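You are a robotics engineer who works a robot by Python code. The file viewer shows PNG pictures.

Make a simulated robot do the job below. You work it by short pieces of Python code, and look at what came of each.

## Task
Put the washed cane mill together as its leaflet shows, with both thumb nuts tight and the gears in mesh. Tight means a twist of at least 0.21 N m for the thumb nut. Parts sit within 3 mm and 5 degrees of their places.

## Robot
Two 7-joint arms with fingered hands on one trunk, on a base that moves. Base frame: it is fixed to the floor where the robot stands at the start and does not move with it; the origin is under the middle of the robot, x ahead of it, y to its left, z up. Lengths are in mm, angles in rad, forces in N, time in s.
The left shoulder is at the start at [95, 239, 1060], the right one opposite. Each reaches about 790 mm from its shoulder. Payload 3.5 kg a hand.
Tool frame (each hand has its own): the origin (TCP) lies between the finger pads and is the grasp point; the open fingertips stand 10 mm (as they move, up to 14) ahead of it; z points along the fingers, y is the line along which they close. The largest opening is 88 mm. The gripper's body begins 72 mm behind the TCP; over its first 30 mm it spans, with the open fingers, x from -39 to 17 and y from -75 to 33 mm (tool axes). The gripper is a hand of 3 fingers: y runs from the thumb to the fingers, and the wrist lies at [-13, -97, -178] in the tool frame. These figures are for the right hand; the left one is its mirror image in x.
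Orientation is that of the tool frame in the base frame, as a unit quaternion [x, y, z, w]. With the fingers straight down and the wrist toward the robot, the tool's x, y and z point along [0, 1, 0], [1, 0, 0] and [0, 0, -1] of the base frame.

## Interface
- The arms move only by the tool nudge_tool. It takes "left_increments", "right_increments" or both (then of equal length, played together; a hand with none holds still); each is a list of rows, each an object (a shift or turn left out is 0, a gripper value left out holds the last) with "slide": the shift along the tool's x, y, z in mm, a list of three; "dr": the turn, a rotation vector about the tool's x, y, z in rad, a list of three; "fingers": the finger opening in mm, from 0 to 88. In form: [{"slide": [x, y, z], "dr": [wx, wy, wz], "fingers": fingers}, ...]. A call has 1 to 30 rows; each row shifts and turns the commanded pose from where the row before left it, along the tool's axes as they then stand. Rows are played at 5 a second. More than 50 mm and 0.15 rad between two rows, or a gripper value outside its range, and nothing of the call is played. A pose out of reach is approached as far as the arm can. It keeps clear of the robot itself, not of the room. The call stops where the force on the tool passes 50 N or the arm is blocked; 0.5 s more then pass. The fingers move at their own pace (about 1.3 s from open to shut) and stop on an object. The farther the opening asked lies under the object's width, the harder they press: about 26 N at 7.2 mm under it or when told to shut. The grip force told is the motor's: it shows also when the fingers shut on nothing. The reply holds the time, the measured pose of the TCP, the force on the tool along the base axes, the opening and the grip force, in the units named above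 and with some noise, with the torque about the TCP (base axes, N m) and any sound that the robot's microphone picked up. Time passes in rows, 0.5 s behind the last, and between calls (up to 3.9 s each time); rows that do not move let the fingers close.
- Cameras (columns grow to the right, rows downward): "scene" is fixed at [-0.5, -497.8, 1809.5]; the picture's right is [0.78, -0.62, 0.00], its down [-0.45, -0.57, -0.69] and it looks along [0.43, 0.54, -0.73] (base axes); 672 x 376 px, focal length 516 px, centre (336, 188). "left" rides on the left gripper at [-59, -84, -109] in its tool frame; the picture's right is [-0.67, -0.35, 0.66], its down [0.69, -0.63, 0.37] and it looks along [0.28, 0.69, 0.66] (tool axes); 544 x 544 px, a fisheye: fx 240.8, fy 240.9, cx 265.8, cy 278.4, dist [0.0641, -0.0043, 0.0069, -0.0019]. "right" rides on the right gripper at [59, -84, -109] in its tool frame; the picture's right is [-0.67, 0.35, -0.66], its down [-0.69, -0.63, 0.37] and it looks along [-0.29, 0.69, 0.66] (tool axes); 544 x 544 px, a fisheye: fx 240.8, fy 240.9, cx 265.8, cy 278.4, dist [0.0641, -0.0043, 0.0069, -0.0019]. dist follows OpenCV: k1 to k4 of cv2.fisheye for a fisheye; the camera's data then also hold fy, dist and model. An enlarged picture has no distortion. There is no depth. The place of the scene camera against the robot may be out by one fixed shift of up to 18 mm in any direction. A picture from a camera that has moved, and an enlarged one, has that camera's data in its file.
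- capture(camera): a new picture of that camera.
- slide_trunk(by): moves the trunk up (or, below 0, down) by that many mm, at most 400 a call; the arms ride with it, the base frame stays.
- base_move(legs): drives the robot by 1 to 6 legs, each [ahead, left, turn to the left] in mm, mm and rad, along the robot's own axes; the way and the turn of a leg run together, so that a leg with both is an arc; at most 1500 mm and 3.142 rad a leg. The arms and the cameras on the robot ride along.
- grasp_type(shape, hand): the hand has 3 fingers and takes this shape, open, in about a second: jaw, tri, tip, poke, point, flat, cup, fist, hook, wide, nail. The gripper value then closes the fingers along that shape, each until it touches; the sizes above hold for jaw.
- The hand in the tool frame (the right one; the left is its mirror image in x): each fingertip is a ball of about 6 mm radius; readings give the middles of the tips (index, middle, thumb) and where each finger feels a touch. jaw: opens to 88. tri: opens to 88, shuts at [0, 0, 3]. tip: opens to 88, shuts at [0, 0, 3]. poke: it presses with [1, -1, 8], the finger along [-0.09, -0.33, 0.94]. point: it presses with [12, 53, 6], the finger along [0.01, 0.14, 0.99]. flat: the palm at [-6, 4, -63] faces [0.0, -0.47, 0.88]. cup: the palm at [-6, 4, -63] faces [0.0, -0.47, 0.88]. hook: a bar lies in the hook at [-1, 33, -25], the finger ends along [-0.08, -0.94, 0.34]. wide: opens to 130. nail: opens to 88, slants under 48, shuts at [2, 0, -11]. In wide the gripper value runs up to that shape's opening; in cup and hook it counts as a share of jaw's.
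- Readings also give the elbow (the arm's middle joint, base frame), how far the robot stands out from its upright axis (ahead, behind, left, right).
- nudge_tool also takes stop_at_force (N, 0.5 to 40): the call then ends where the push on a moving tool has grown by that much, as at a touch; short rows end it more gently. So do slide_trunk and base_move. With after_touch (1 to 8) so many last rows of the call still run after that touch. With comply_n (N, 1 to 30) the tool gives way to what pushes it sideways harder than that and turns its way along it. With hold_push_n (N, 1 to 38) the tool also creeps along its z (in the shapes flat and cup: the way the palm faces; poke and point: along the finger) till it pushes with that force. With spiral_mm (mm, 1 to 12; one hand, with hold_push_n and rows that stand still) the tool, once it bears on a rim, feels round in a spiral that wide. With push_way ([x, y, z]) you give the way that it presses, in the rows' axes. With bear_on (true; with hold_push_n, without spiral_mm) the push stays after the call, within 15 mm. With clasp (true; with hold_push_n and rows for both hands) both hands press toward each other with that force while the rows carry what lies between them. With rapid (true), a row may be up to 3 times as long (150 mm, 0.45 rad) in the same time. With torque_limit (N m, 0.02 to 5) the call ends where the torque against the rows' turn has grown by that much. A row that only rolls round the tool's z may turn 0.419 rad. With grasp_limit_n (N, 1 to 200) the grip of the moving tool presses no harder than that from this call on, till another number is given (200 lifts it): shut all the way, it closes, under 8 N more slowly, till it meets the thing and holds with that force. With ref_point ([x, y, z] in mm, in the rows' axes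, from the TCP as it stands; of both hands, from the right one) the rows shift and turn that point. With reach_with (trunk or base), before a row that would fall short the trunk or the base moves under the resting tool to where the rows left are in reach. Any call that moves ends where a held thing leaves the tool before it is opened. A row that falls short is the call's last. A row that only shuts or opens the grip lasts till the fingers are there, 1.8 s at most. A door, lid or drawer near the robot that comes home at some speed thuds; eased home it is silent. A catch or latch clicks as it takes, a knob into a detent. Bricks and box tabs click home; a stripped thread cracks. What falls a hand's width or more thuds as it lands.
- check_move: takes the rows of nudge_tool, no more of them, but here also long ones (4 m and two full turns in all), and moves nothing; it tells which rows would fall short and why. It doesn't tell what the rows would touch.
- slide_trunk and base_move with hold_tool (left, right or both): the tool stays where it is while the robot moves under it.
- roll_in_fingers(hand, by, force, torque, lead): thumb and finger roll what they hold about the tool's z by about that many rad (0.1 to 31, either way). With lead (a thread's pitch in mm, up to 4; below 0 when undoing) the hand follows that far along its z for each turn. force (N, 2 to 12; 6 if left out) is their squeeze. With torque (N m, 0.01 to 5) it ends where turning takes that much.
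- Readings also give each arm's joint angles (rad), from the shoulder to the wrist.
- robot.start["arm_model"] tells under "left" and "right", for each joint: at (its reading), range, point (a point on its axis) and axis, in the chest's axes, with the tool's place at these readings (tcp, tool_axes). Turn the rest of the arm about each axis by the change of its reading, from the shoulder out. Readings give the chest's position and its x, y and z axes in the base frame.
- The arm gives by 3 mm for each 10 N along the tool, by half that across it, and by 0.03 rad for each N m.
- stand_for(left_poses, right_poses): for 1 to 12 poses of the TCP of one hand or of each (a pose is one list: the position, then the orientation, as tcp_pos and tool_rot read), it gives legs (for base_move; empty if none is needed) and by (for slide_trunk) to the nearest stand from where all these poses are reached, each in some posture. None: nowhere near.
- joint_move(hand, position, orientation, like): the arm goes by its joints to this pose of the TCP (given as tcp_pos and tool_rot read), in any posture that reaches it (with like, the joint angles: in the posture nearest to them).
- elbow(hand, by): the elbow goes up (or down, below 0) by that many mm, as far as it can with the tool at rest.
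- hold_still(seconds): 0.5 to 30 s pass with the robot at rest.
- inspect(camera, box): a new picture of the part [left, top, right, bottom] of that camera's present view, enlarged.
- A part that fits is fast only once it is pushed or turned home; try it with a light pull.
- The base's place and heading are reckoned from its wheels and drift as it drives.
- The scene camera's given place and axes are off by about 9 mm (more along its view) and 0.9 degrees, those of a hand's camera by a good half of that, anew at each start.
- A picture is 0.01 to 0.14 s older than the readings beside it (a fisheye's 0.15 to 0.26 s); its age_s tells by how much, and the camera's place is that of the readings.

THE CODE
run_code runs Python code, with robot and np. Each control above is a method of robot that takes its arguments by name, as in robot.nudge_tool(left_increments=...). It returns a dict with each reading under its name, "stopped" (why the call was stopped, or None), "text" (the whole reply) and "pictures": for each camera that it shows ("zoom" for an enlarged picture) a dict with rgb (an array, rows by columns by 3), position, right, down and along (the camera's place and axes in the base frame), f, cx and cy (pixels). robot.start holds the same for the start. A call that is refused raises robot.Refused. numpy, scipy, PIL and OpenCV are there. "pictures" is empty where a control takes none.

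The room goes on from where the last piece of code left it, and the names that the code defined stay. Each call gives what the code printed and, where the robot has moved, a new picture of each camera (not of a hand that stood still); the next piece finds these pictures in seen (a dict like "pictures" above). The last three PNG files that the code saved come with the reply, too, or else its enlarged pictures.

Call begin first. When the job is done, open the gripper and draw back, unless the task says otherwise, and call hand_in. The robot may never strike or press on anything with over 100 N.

Request:
begin()

```text
The code runs in /workdir/runs/start0.
time_s: 0.0
left_tcp_pos: [382.4, 288.5, 1160.6]
left_tool_rot: [0.707, 0.708, -0.001, 0.001]
left_ft_force: [0.0, 0.5, -0.2]
left_torque: [-0.01, -0.01, -0.02]
left_grip_width: 87.7
left_finger_force: 0.1
left_shape: jaw
left_fingertips: [[-4.5, 49.0, 2.0], [9.2, 50.0, 2.8], [0.3, -49.5, 0.6]]
left_joint angles: [0.693, 2.108, 0.38, 2.1, 2.553, -1.782, 1.386]
left_elbow: [104.2, 491.1, 1222.4]
right_tcp_pos: [404.5, -27.0, 1059.5]
right_tool_rot: [0.707, 0.707, -0.001, -0.001]
right_ft_force: [0.4, 0.3, -0.2]
right_torque: [-0.03, 0.05, -0.02]
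right_grip_width: 87.5
right_finger_force: 0.1
right_shape: jaw
right_fingertips: [[5.4, 49.1, 2.1], [-8.7, 50.1, 3.1], [0.2, -50.5, 1.5]]
right_joint angles: [2.335, 0.941, -1.321, 2.211, -2.194, 1.929, -1.974]
right_elbow: [330.0, -326.5, 1259.2]
trunk travel left (down, up): [-150.0, 305.0]
robot x, y, heading: [-2.3, -2.4, 0.001]
stands out: [468.0, 234.0, 570.0, 381.0]
chest position: [45.3, 1.8, 1066.9]
chest axes: [[0.9696, -0.0002, -0.2447], [0.0, 1.0, -0.001], [0.2447, 0.001, 0.9696]]
at 0 s; pictures: scene, right, left
```

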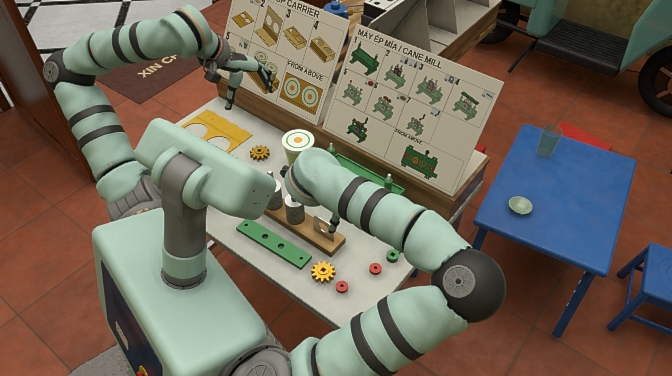

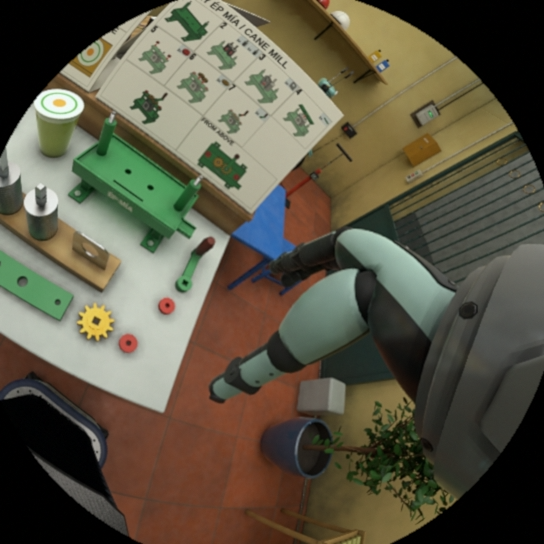

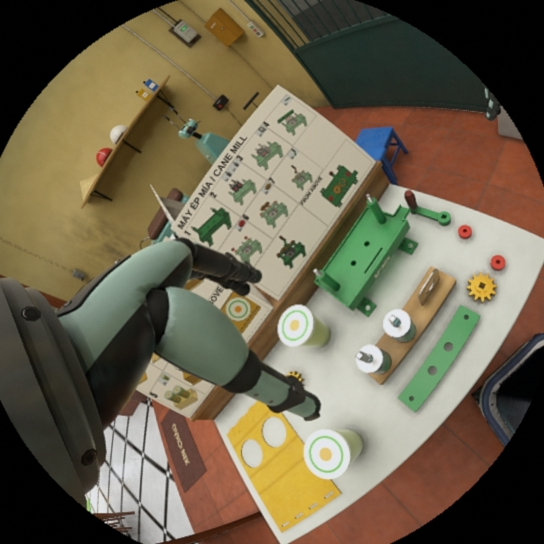

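```python
from PIL import Image
import cv2
print(robot.start.keys())
print(robot.start['arm_model'])
for k,p in robot.start['pictures'].items():
    print(k,{a:b for a,b in p.items() if a!='rgb'})
r=robot.inspect(camera='scene',box=[320,20,510,200])
print(r['text'])
print({a:b for a,b in r['pictures']['zoom'].items() if a!='rgb'})
r=robot.inspect(camera='right',box=[100,0,340,220])
r=robot.inspect(camera='left',box=[170,80,390,300])
```

```text
dict_keys(['stopped', 'text', 'time_s', 'left_tcp_pos', 'left_tool_rot', 'left_ft_force', 'left_torque', 'left_grip_width', 'left_finger_force', 'left_shape', 'left_fingertips', 'left_joint angles', 'left_elbow', 'right_tcp_pos', 'right_tool_rot', 'right_ft_force', 'right_torque', 'right_grip_width', 'right_finger_force', 'right_shape', 'right_fingertips', 'right_joint angles', 'right_elbow', 'trunk travel left (down, up)', 'robot x, y, heading', 'stands out', 'chest position', 'chest axes', 'pictures', 'arm_model'])
{'left': {'at': [0.69255, 2.10749, 0.38013, 2.10033, 2.55359, -1.78128, 1.38666], 'range': [[-1.15192, 2.96706], [-0.40143, 2.56563], [-2.56563, 2.56563], [0.03491, 2.51327], [-2.86234, 2.86234], [-2.86234, 2.86234], [-3.00197, 3.00197]], 'point': [[36.5, 172.0, 0.8], [49.2, 238.0, 5.3], [35.5, 317.0, 46.8], [17.5, 491.6, 167.1], [65.9, 441.1, 232.8], [161.6, 298.0, 323.0], [204.5, 298.0, 288.7]], 'axis': [[0.0011, -0.9551, -0.2964], [0.7678, -0.1891, 0.6121], [0.1513, -0.8749, -0.4601], [0.863, 0.3439, -0.3701], [-0.4925, 0.7362, -0.4641], [-0.9223, -0.1595, -0.352], [-0.7807, -0.0012, 0.625]], 'slides': [False, False, False, False, False, False, False], 'tcp': [299.5, 285.5, 174.7], 'tool_axes': [[-0.0012, 1.0, 0.0004], [0.9689, 0.001, 0.2473], [0.2473, 0.0007, -0.9689]]}, 'right': {'at': [2.3349, 0.94056, -1.32104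, 2.21098, -2.19405, 1.92859, -1.97467], 'range': [[-1.15192, 2.96706], [-0.40143, 2.56563], [-2.56563, 2.56563], [0.03491, 2.51327], [-2.86234, 2.86234], [-2.86234, 2.86234], [-3.00197, 3.00197]], 'point': [[36.6, -174.1, 0.4], [50.9, -231.5, 32.6], [103.0, -268.3, 96.6], [231.7, -327.9, 255.2], [235.8, -232.3, 262.4], [207.2, -42.6, 230.9], [250.1, -42.6, 196.5]], 'axis': [[-0.0007, -0.9556, 0.2946], [0.694, -0.2125, -0.6878], [0.5768, -0.4075, 0.7079], [-0.779, -0.0136, 0.6269], [-0.1474, 0.9757, -0.162], [-0.1085, 0.3412, -0.9337], [0.7799, 0.0012, -0.6259]], 'slides': [False, False, False, False, False, False, False], 'tcp': [344.8, -29.7, 82.4], 'tool_axes': [[-0.0007, 1.0, 0.001], [0.9692, 0.0004, 0.2462], [0.2462, 0.0011, -0.9692]]}}
scene {'position': array([-5.0000e-01, -4.9780e+02,  1.8095e+03]), 'right': array([ 0.7815, -0.6238,  0.    ]), 'down': array([-0.4534, -0.5681, -0.6868]), 'along': array([ 0.4285,  0.5368, -0.7268]), 'f': 516.5, 'cx': 336.0, 'cy': 188.0, 'age_s': 0.116}
right {'position': array([ 318.9,   30.1, 1170.5]), 'right': array([ 0.3502, -0.6693,  0.6553]), 'down': array([-0.6297, -0.6861, -0.3642]), 'along': array([ 0.6934, -0.2851, -0.6618]), 'f': 240.8, 'cx': 265.8, 'cy': 278.4, 'fy': 240.9, 'dist': array([ 0.0641, -0.0043,  0.0069, -0.0019]), 'model': 'fisheye', 'age_s': 0.207}
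left {'position': array([ 298.7,  228.4, 1270. ]), 'right': array([-0.3475, -0.6706, -0.6554]), 'down': array([-0.631 ,  0.6842, -0.3656]), 'along': array([ 0.6937,  0.2865, -0.6609]), 'f': 240.8, 'cx': 265.8, 'cy': 278.4, 'fy': 240.9, 'dist': array([ 0.0641, -0.0043,  0.0069, -0.0019]), 'model': 'fisheye', 'age_s': 0.186}
2.09 times; it has an f, cx and cy of its own
{'position': array([-5.0000e-01, -4.9780e+02,  1.8095e+03]), 'right': array([ 0.7815, -0.6238,  0.    ]), 'down': array([-0.4534, -0.5681, -0.6868]), 'along': array([ 0.4285,  0.5368, -0.7268]), 'f': 1079.0, 'cx': 171.0, 'cy': 350.9, 'age_s': 0.116}
at 0 s; pictures: 002_zoom.png, 003_zoom.png, 004_zoom.png
```

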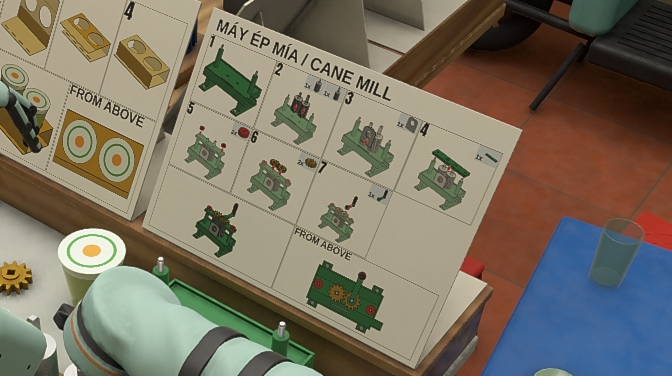

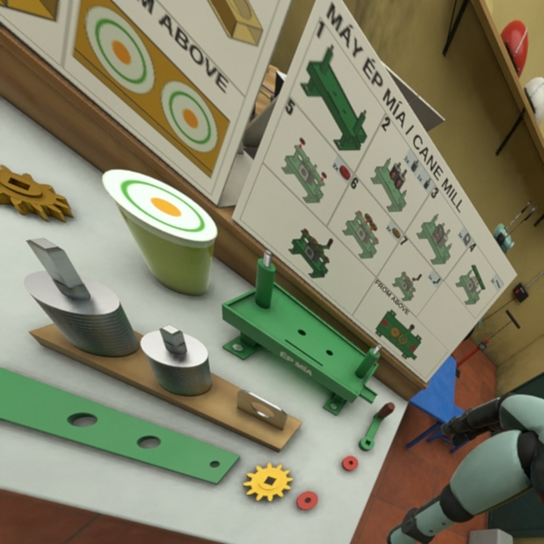

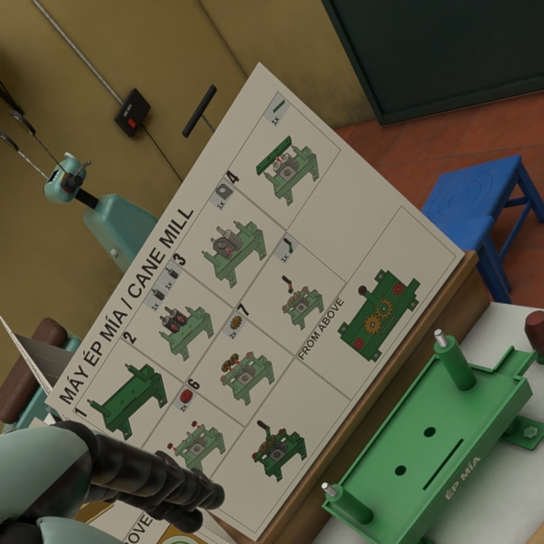

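```python
def zoom(cam,box,name=None,scale=1):
    r=robot.inspect(camera=cam,box=box)
    z=r['pictures']['zoom']
    if name:
        im=Image.fromarray(z['rgb'])
        if scale!=1: im=im.resize((int(im.width*scale),int(im.height*scale)),Image.LANCZOS)
        im.save(name)
    return z
zoom('scene',[345,38,445,98],'a.png',2)
zoom('scene',[330,70,440,135],'b.png',2)
zoom('scene',[390,120,470,190],'c.png',2)
```

```text
at 0 s; pictures: a.png, b.png, c.png
```

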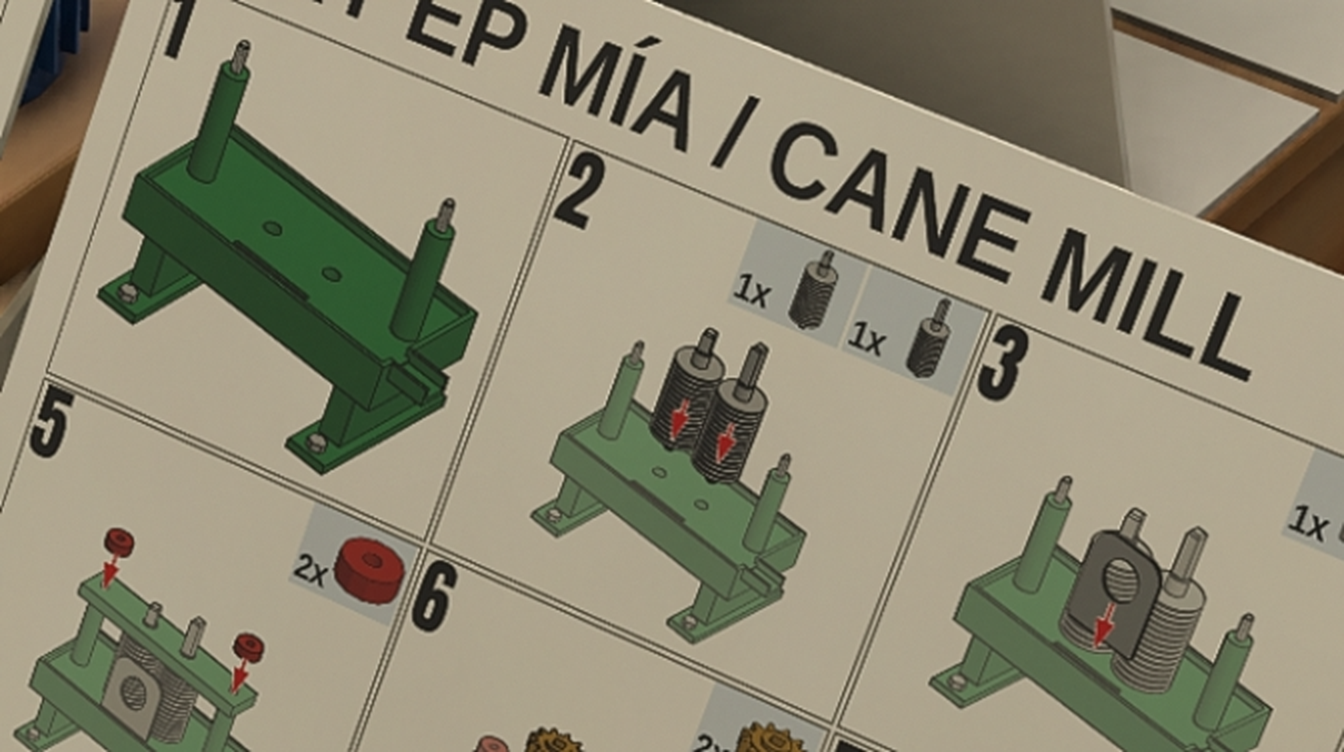

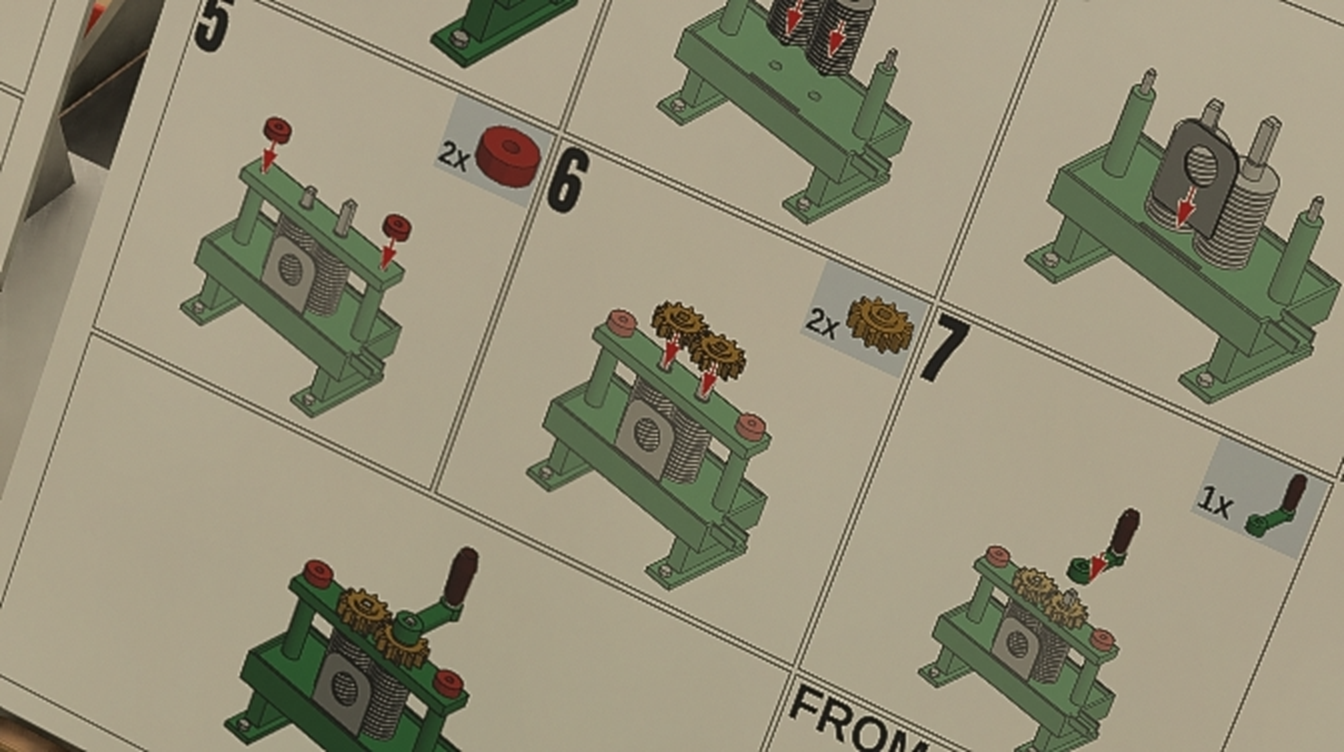

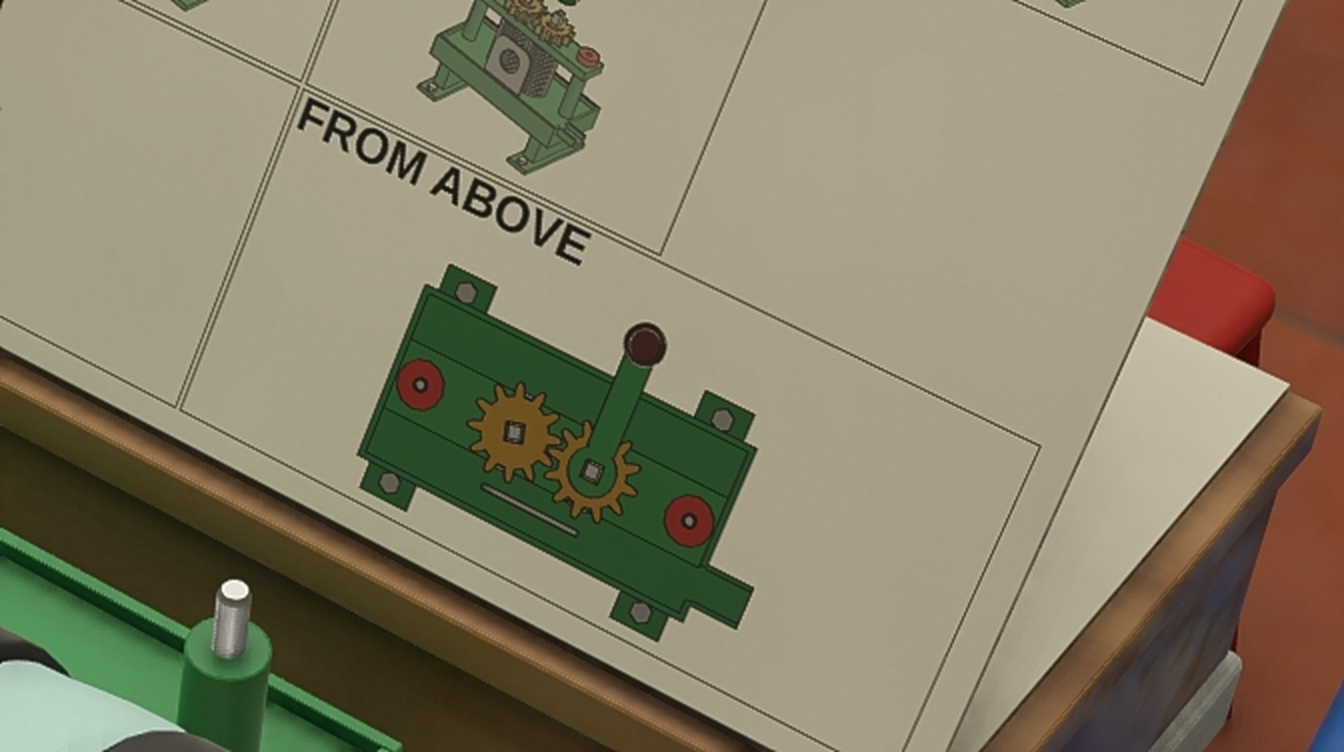

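```python
zoom('scene',[410,55,500,130],'a.png',2)
zoom('scene',[225,190,415,300],'b.png',2)
zoom('left',[330,170,530,420],'c.png',2)
```

```text
at 0 s; pictures: a.png, b.png, c.png
```

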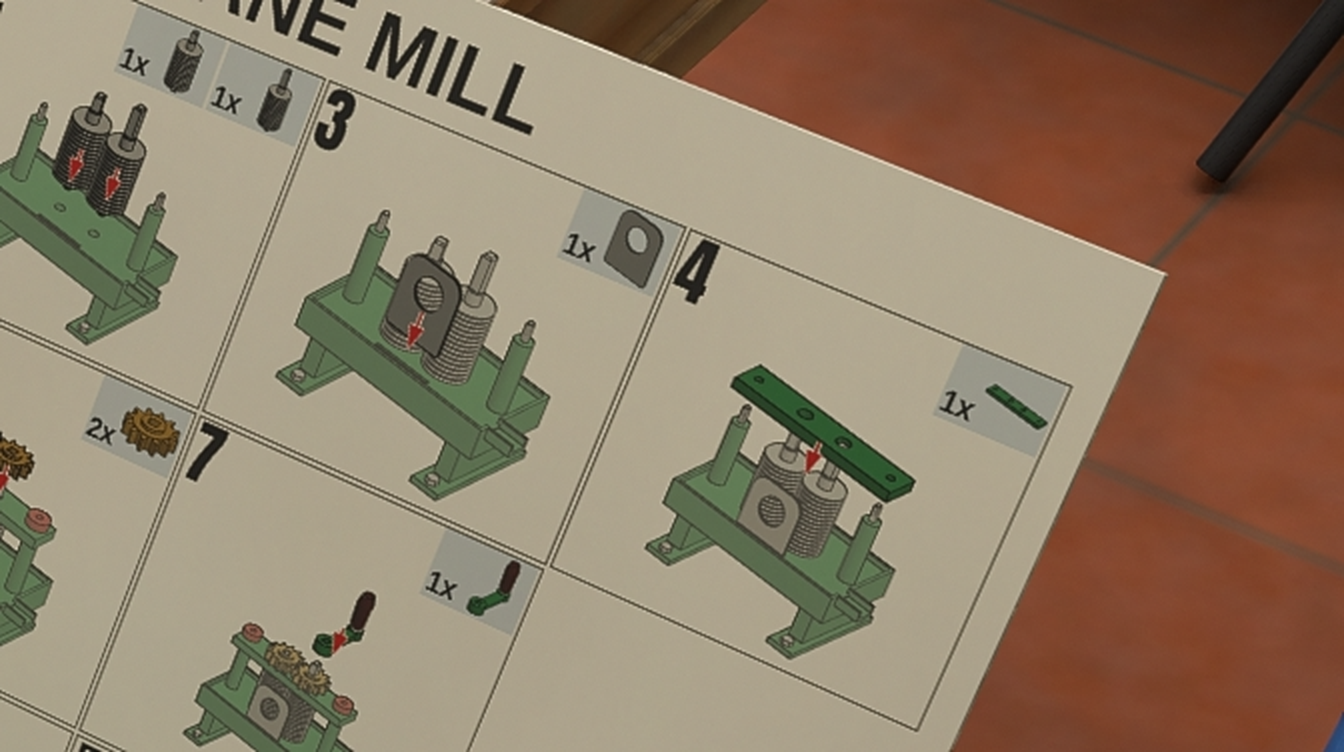

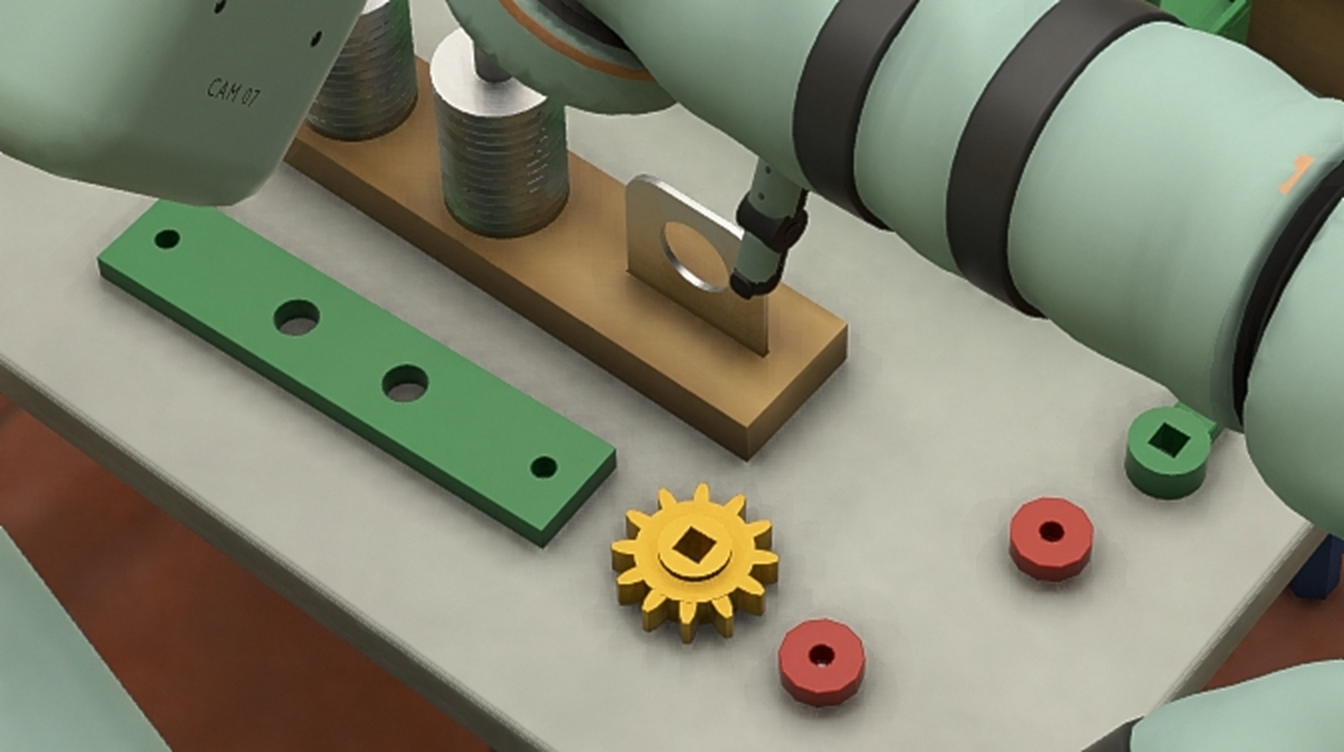

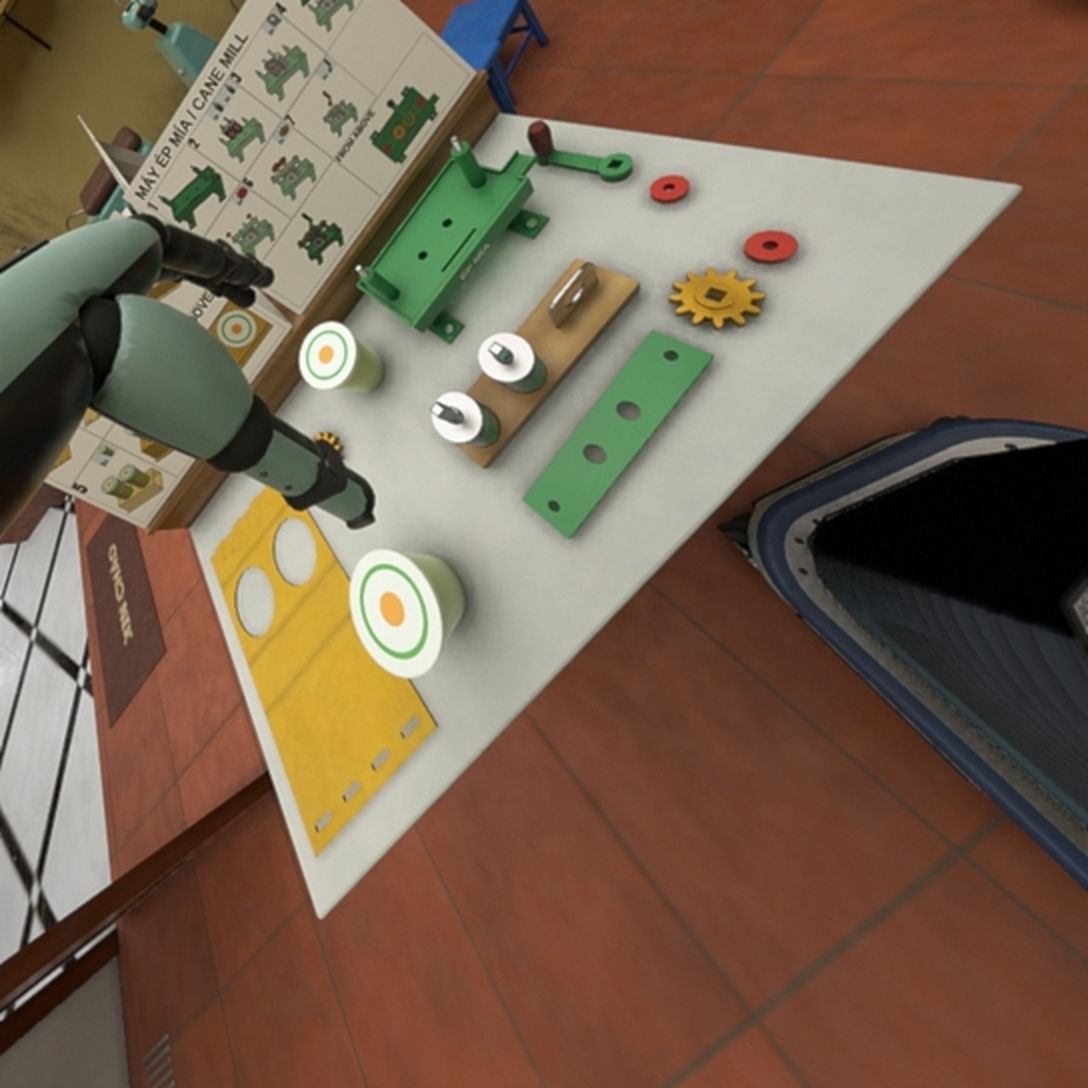

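```python
from scipy.spatial.transform import Rotation as Rot
from scipy.optimize import least_squares
np.set_printoptions(precision=2,suppress=True,linewidth=150)
def camR(p):
    M=np.array([p['right'],p['down'],p['along']]).T
    U,_,Vt=np.linalg.svd(M); return U@Vt
def proj(p,X):
    X=np.atleast_2d(np.array(X,float))
    c=(X-p['position'])@camR(p)
    if p.get('model')=='fisheye':
        r=np.hypot(c[:,0],c[:,1]); th=np.arctan2(r,c[:,2]); k=p['dist']
        td=th*(1+k[0]*th**2+k[1]*th**4+k[2]*th**6+k[3]*th**8)
        return np.c_[p['cx']+p['f']*td*c[:,0]/r,p['cy']+p['fy']*td*c[:,1]/r]
    return np.c_[p['cx']+p['f']*c[:,0]/c[:,2],p['cy']+p.get('fy',p['f'])*c[:,1]/c[:,2]]
def ray(p,uv):
    u=(uv[0]-p['cx'])/p['f']; v=(uv[1]-p['cy'])/p.get('fy',p['f'])
    if p.get('model')=='fisheye':
        td=np.hypot(u,v); th=td;k=p['dist']
        for i in range(20): th=td/(1+k[0]*th**2+k[1]*th**4+k[2]*th**6+k[3]*th**8)
        d=np.array([np.sin(th)*u/td,np.sin(th)*v/td,np.cos(th)])
    else: d=np.array([u,v,1.]); d/=np.linalg.norm(d)
    return camR(p)@d
def onz(p,uv,z):
    d=ray(p,uv); return p['position']+d*(z-p['position'][2])/d[2]
def tri(obs):
    A=np.zeros((3,3));b=np.zeros(3)
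    for p,uv in obs:
        d=ray(p,uv);M=np.eye(3)-np.outer(d,d);A+=M;b+=M@p['position']
    X=np.linalg.solve(A,b)
    return X,[round(float(np.linalg.norm(np.cross(X-p['position'],ray(p,uv)))),1) for p,uv in obs]
P0=robot.start['pictures']
S,R_,L_=P0['scene'],P0['right'],P0['left']
pts={'nutA':[(S,(342,286)),(R_,(128,343)),(L_,(498,262))],
'nutB':[(S,(376,268)),(R_,(166.5,305)),(L_,(465,231.5))],
'gear1':[(S,(323,270)),(R_,(96,321)),(L_,(482,287))],
'studR':[(S,(389,175.5)),(R_,(200,178)),(L_,(368,197))],
'studL':[(S,(331,144)),(R_,(113,115)),(L_,(317,272))],
'barR':[(S,(302,259)),(R_,(58,302)),(L_,(467,317))],
'crankhub':[(S,(392,255)),(R_,(184,284)),(L_,(446,218))],
'cup1':[(S,(297,140)),(R_,(59,103)),(L_,(296,326))],
}
for k,o in pts.items(): print(k,*tri(o), '| hands only',*tri(o[1:]))
z=zoom('left',[330,170,530,420]); print({a:b for a,b in z.items() if a!='rgb'})
z=zoom('left',[420,260,480,320]); print({a:b for a,b in z.items() if a!='rgb'})
```

```text
nutA [409.63   9.69 780.05] [11.5, 0.6, 12.0] | hands only [404.94  10.23 775.32] [6.2, 6.2]
nutB [505.51  -1.11 775.55] [12.4, 1.5, 12.7] | hands only [495.86   2.29 782.4 ] [6.4, 6.4]
gear1 [400.28  69.23 784.89] [11.5, 1.9, 13.1] | hands only [396.75  69.31 773.88] [7.1, 7.1]
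studR [641.78 110.04 914.15] [10.4, 0.8, 10.9] | hands only [628.29 109.71 919.59] [4.8, 4.8]
studL [600.34 287.13 913.22] [12.8, 1.2, 12.1] | hands only [588.49 282.73 916.64] [5.0, 5.0]
barR [381.53 129.1  781.76] [11.5, 1.4, 12.9] | hands only [377.3  130.83 772.66] [6.9, 6.9]
crankhub [558.6   -0.19 780.01] [12.5, 1.7, 13.5] | hands only [545.95   3.8  789.86] [6.8, 6.8]
cup1 [567.34 395.86 872.46] [11.8, 0.4, 12.2] | hands only [558.93 392.17 874.03] [6.1, 6.1]
{'position': array([ 298.7,  228.4, 1270. ]), 'right': array([-0.35, -0.67, -0.66]), 'down': array([-0.63,  0.68, -0.37]), 'along': array([ 0.69,  0.29, -0.66]), 'f': 188.4, 'cx': 139.9, 'cy': 139.9, 'age_s': 0.186}
{'position': array([ 298.7,  228.4, 1270. ]), 'right': array([-0.35, -0.67, -0.66]), 'down': array([-0.63,  0.68, -0.37]), 'along': array([ 0.69,  0.29, -0.66]), 'f': 1266.9, 'cx': -914.9, 'cy': 192.4, 'age_s': 0.186}
at 0 s; pictures: 011_zoom.png, 012_zoom.png
```

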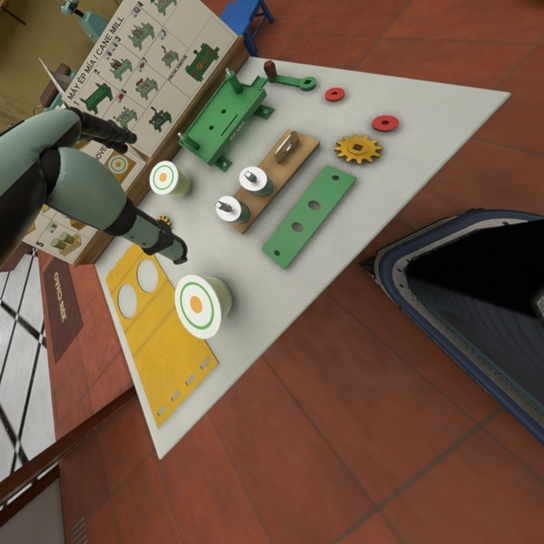

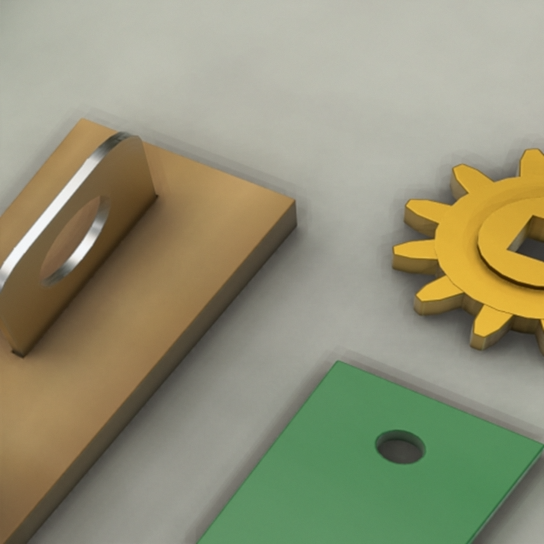

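```python
def topview(p,x0,x1,y0,y1,z,res=1.0,grid=50):
    # up = +x, left = +y
    xs=np.arange(x1,x0,-res); ys=np.arange(y1,y0,-res)
    XX,YY=np.meshgrid(xs,ys,indexing='ij')
    uv=proj(p,np.c_[XX.ravel(),YY.ravel(),np.full(XX.size,z)])
    m=uv.reshape(XX.shape+(2,)).astype(np.float32)
    im=cv2.remap(p['rgb'],m[...,0]-0.5,m[...,1]-0.5,cv2.INTER_CUBIC)
    im=np.ascontiguousarray(im)
    if grid:
        for x in np.arange(np.ceil(x0/grid)*grid,x1,grid):
            r=int(round((x1-x)/res)); cv2.line(im,(0,r),(12,r),(0,0,255),1); cv2.putText(im,str(int(x)),(14,r+4),0,0.4,(0,0,255),1)
        for y in np.arange(np.ceil(y0/grid)*grid,y1,grid):
            c=int(round((y1-y)/res)); cv2.line(im,(c,0),(c,12),(0,0,255),1); cv2.putText(im,str(int(y)),(c-12,24),0,0.4,(0,0,255),1)
    return im
a=topview(L_,150,850,-200,800,765); b=topview(S,150,850,-200,800,765)
Image.fromarray(a).save('a.png'); Image.fromarray(b).save('b.png')
q=[0.7071,0.7071,0,0]
print(robot.stand_for(right_poses=[[405,10,775]+q,[500,0,775]+q,[630,110,930]+q,[590,285,930]+q,[610,200,1020]+q,[400,200,770]+q,[450,300,850]+q])['text'])
print(robot.stand_for(right_poses=[[405,10,775]+q,[500,0,775]+q,[630,110,930]+q,[590,285,930]+q,[610,200,1020]+q,[400,200,770]+q,[450,300,850]+q,[520,480,775]+q])['text'])
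```

```text
legs: [[0.0, 225.0, 0.0]]
by: 0.0
legs: [[0.0, 375.0, 0.0]]
by: 0.0
at 0 s; pictures: scene, a.png, b.png
```

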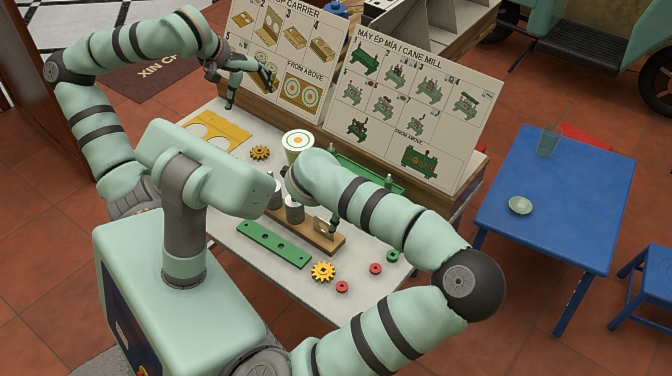

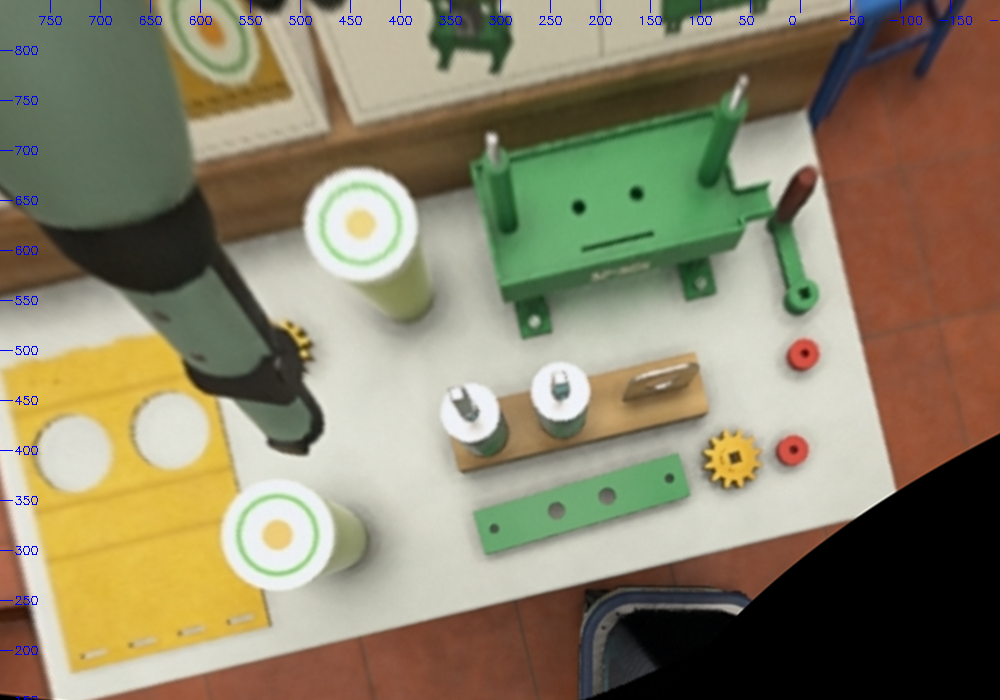

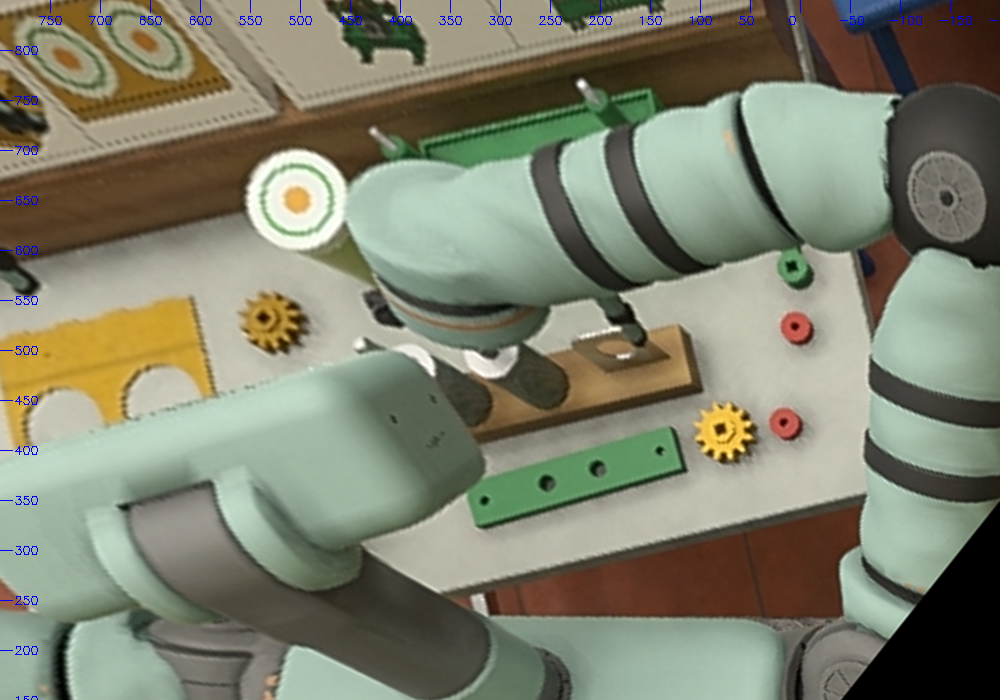

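```python
for uv in [(75,178),(60,150),(20,90),(95,222)]: print(uv,onz(S,uv,0))
def Rdown(yaw):  # tool y along heading yaw, fingers down
    c,s=np.cos(yaw),np.sin(yaw)
    return np.array([[-s,c,0],[c,s,0],[0,0,-1.]]).T
def Q(R): return [float(v) for v in Rot.from_matrix(R).as_quat()]
yaw0=np.radians(12.5)
q=Q(Rdown(yaw0))
print(q)
ps=[[405,10,775]+q,[500,0,775]+q,[630,110,930]+q,[590,285,930]+q,[610,200,1020]+q,[350,210,770]+q,[410,310,850]+q,[510,515,775]+q]
r=robot.stand_for(right_poses=ps);print(r['text'])
r=robot.stand_for(left_poses=ps);print(r['text'])
zoom('scene',[0,0,336,376],'a.png',1.5)
```

```text
(75, 178) [ 106.81 1690.78    0.  ]
(60, 150) [ 117.75 1942.14   -0.  ]
(20, 90) [ 109.73 2615.21    0.  ]
(95, 222) [  79.08 1354.88    0.  ]
[0.6259234721840591, 0.7798844830928817, 0.0, 0.0]
legs: [[-75.0, 375.0, 0.0], [0.0, 0.0, 0.262]]
by: 0.0
legs: [[75.0, 0.0, 0.0]]
by: 100.0
at 0 s; pictures: scene, a.png
```

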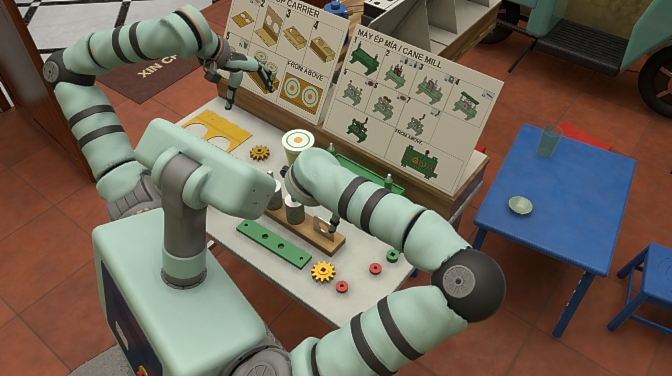

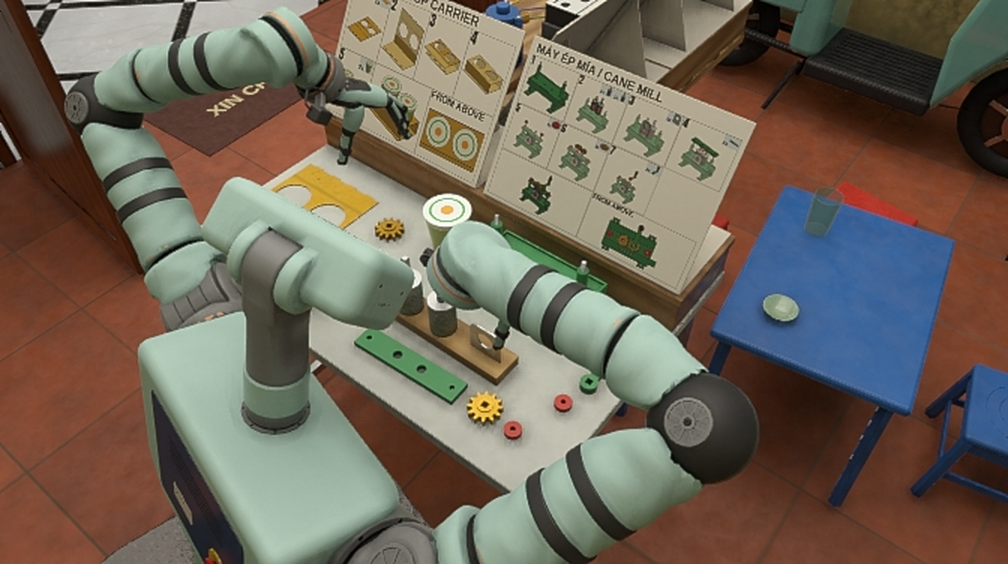

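```python
for k,o in {'leafBR':[(S,(454,195)),(R_,(253,215))],'leafTR':[(S,(503,80)),(R_,(343,112)),(L_,(279,84))],'leafTL':[(S,(359,26)),(R_,(172,2))]}.items(): print(k,*tri(o))
r=robot.base_move(legs=[[0,0,0.218],[0,280,0]])
print(r['text'])
```

```text
leafBR [772.46  -1.46 854.51] [6.0, 6.0]
leafTR [ 905.05   34.03 1118.78] [8.1, 6.9, 12.5]
leafTL [ 916.97  552.27 1033.35] [6.2, 6.2]
time_s: 3.3
left_tcp_pos: [247.0, 628.9, 1159.9]
left_tool_rot: [0.621, 0.784, -0.001, 0.0]
left_ft_force: [0.2, 0.9, 0.3]
left_torque: [-0.03, 0.02, 0.03]
left_grip_width: 87.7
left_finger_force: 0.1
left_shape: jaw
left_fingertips: [[-4.5, 49.0, 2.0], [9.2, 50.0, 2.8], [0.3, -49.5, 0.6]]
left_joint angles: [0.693, 2.108, 0.38, 2.1, 2.555, -1.78, 1.388]
left_elbow: [-72.1, 766.7, 1222.9]
right_tcp_pos: [338.0, 327.4, 1059.9]
right_tool_rot: [0.621, 0.783, -0.001, 0.001]
right_ft_force: [-0.2, 0.5, 0.3]
right_torque: [0.0, -0.01, -0.01]
right_grip_width: 87.6
right_finger_force: 0.0
right_shape: jaw
right_fingertips: [[5.4, 49.1, 2.1], [-8.7, 50.1, 3.1], [0.2, -50.5, 1.5]]
right_joint angles: [2.335, 0.941, -1.321, 2.211, -2.194, 1.929, -1.976]
right_elbow: [337.2, 21.3, 1258.0]
trunk travel left (down, up): [-150.0, 305.0]
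robot x, y, heading: [-61.3, 267.2, 0.229]
stands out: [468.0, 259.0, 570.0, 381.0]
chest position: [-16.9, 275.0, 1066.8]
chest axes: [[0.9444, 0.2198, -0.2447], [-0.2269, 0.9739, -0.0009], [0.2381, 0.0563, 0.9696]]
at 3 s; pictures: scene, right, left
```

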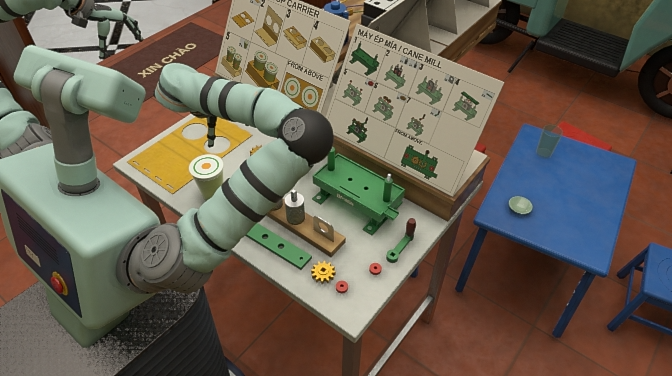

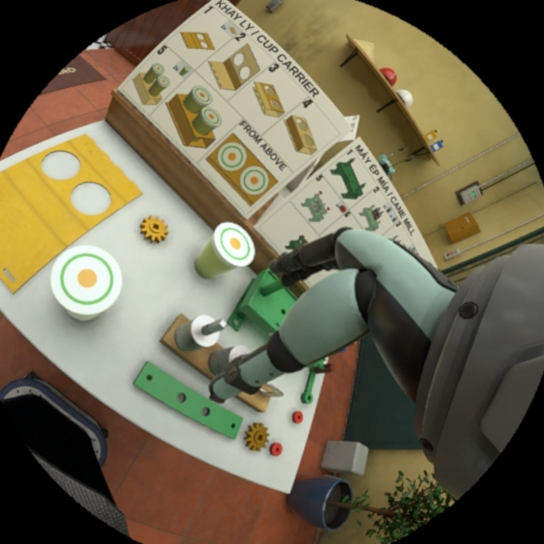

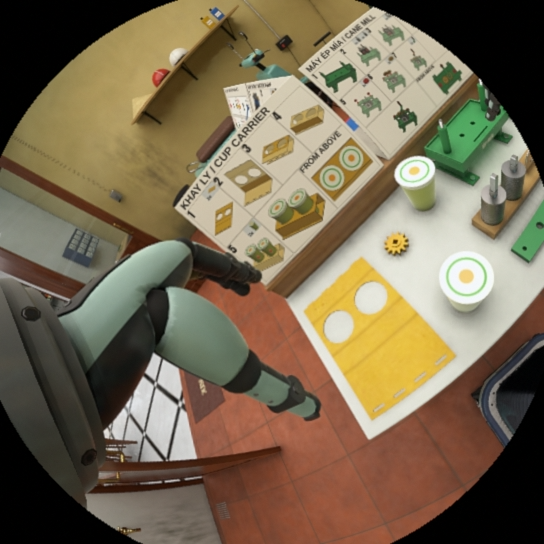

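```python
import pickle
ST={}
def upd(r):
    for k,v in r.items():
        if k not in('pictures',): ST[k]=v
    return r
upd(r)
def pose(h='right'):
    return np.array(ST[h+'_tcp_pos'],float),Rot.from_quat(ST[h+'_tool_rot']).as_matrix()
def mkrows(p0,R0,way,step=35,astep=0.12,fingers=None):
    rows=[];p=p0.copy();R=R0.copy()
    for (p1,R1) in way:
        p1=np.array(p1,float)
        if R1 is None: R1=R
        rv=Rot.from_matrix(R.T@R1).as_rotvec()
        n=int(max(1,np.ceil(np.linalg.norm(p1-p)/step),np.ceil(np.linalg.norm(rv)/astep)))
        d=(p1-p)/n
        for i in range(n):
            row={'slide':[float(v) for v in R.T@d],'dr':[float(v) for v in rv/n]}
            if fingers is not None: row['fingers']=float(fingers)
            rows.append(row); R=R@Rot.from_rotvec(rv/n).as_matrix()
        p=p1
    return rows
def brief(h='right'):
    p,R=pose(h)
    yaw=np.degrees(np.arctan2(R[1,1],R[0,1]))
    print(h[0].upper(),'t',ST['time_s'],'p',p,'yaw %.1f'%yaw,'zdir',np.round(R[:,2],3),'F',ST[h+'_ft_force'],'T',ST[h+'_torque'],'w',ST[h+'_grip_width'],'gf',ST[h+'_finger_force'],'| stop:',ST['stopped'])
def extra(r):
    std=('time_s','left_','right_','trunk travel','robot x','stands out','chest ')
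    for l in r['text'].split('\n'):
        if not l.startswith(std) or 'touch' in l: print('   >',l)
def nudge(rows,h='right',**kw):
    r=upd(robot.nudge_tool(**{h+'_increments':rows},**kw)); extra(r); return r
def goto(p1,R1=None,h='right',step=35,astep=0.12,fingers=None,via=[],fix=0,quiet=False,**kw):
    p0,R0=pose(h)
    if R1 is None: R1=R0
    rows=mkrows(p0,R0,list(via)+[(p1,R1)],step,astep,fingers)
    while rows:
        r=nudge(rows[:30],h,**kw); rows=rows[30:]
        if r['stopped']: break
    for i in range(fix):
        if r['stopped']: break
        p0,R0=pose(h)
        if np.linalg.norm(p0-p1)<0.35 and Rot.from_matrix(R0.T@R1).magnitude()<0.004: break
        r=nudge(mkrows(p0,R0,[(p1,R1)],step,astep),h,**kw)
    if not quiet: brief(h)
    return r
def chk(way,h='right'):
    p0,R0=pose(h)
    rows=mkrows(p0,R0,way,150,0.5)
    r=robot.check_move(**{h+'_increments':rows}); print(r['text']); return r
def still(t=0.5):
    r=upd(robot.hold_still(seconds=t)); return r
yawT=0.225
def T(n,l,z):
    c,s=np.cos(yawT),np.sin(yawT); return np.array([c*n-s*l,s*n+c*l,z],float)
def toT(X):
    c,s=np.cos(yawT),np.sin(yawT); return np.array([c*X[0]+s*X[1],-s*X[0]+c*X[1],X[2]])
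def RD(deg=0): return Rdown(yawT+np.radians(deg))
print(toT(pose()[0]))
chk([(T(500,-80,1020),RD(0))])
r=goto(T(500,-80,1020),RD(0))
for i in range(4):
    still(); print(ST['right_tcp_pos'],ST['right_tool_rot'])
c=robot.capture(camera='right'); print(c.keys()); print(c['text'])
```

```text
[ 402.53  243.74 1059.9 ]
every row is in reach
right fingertips at the last pose, as now bent (base frame): [[551.0, 48.0, 1019.0], [555.0, 35.0, 1018.0], [456.0, 21.0, 1020.0]]
   > right joints allow a turn about the tool's z of: [5.76, -0.175]
R t 6.4 p [ 503.    34.6 1020.9] yaw 12.8 zdir [-0.  0. -1.] F [-0.2, 0.3, 0.1] T [0.0, -0.04, 0.01] w 87.6 gf 0.0 | stop: None
[503.0, 34.6, 1020.8] [0.624, 0.781, -0.002, -0.003]
[503.0, 34.6, 1020.8] [0.624, 0.781, -0.002, -0.003]
[503.0, 34.6, 1020.8] [0.624, 0.781, -0.002, -0.003]
[503.0, 34.6, 1020.8] [0.624, 0.781, -0.002, -0.003]
dict_keys(['stopped', 'text', 'taken', 'pictures'])
taken
at 8 s; pictures: scene, right
```

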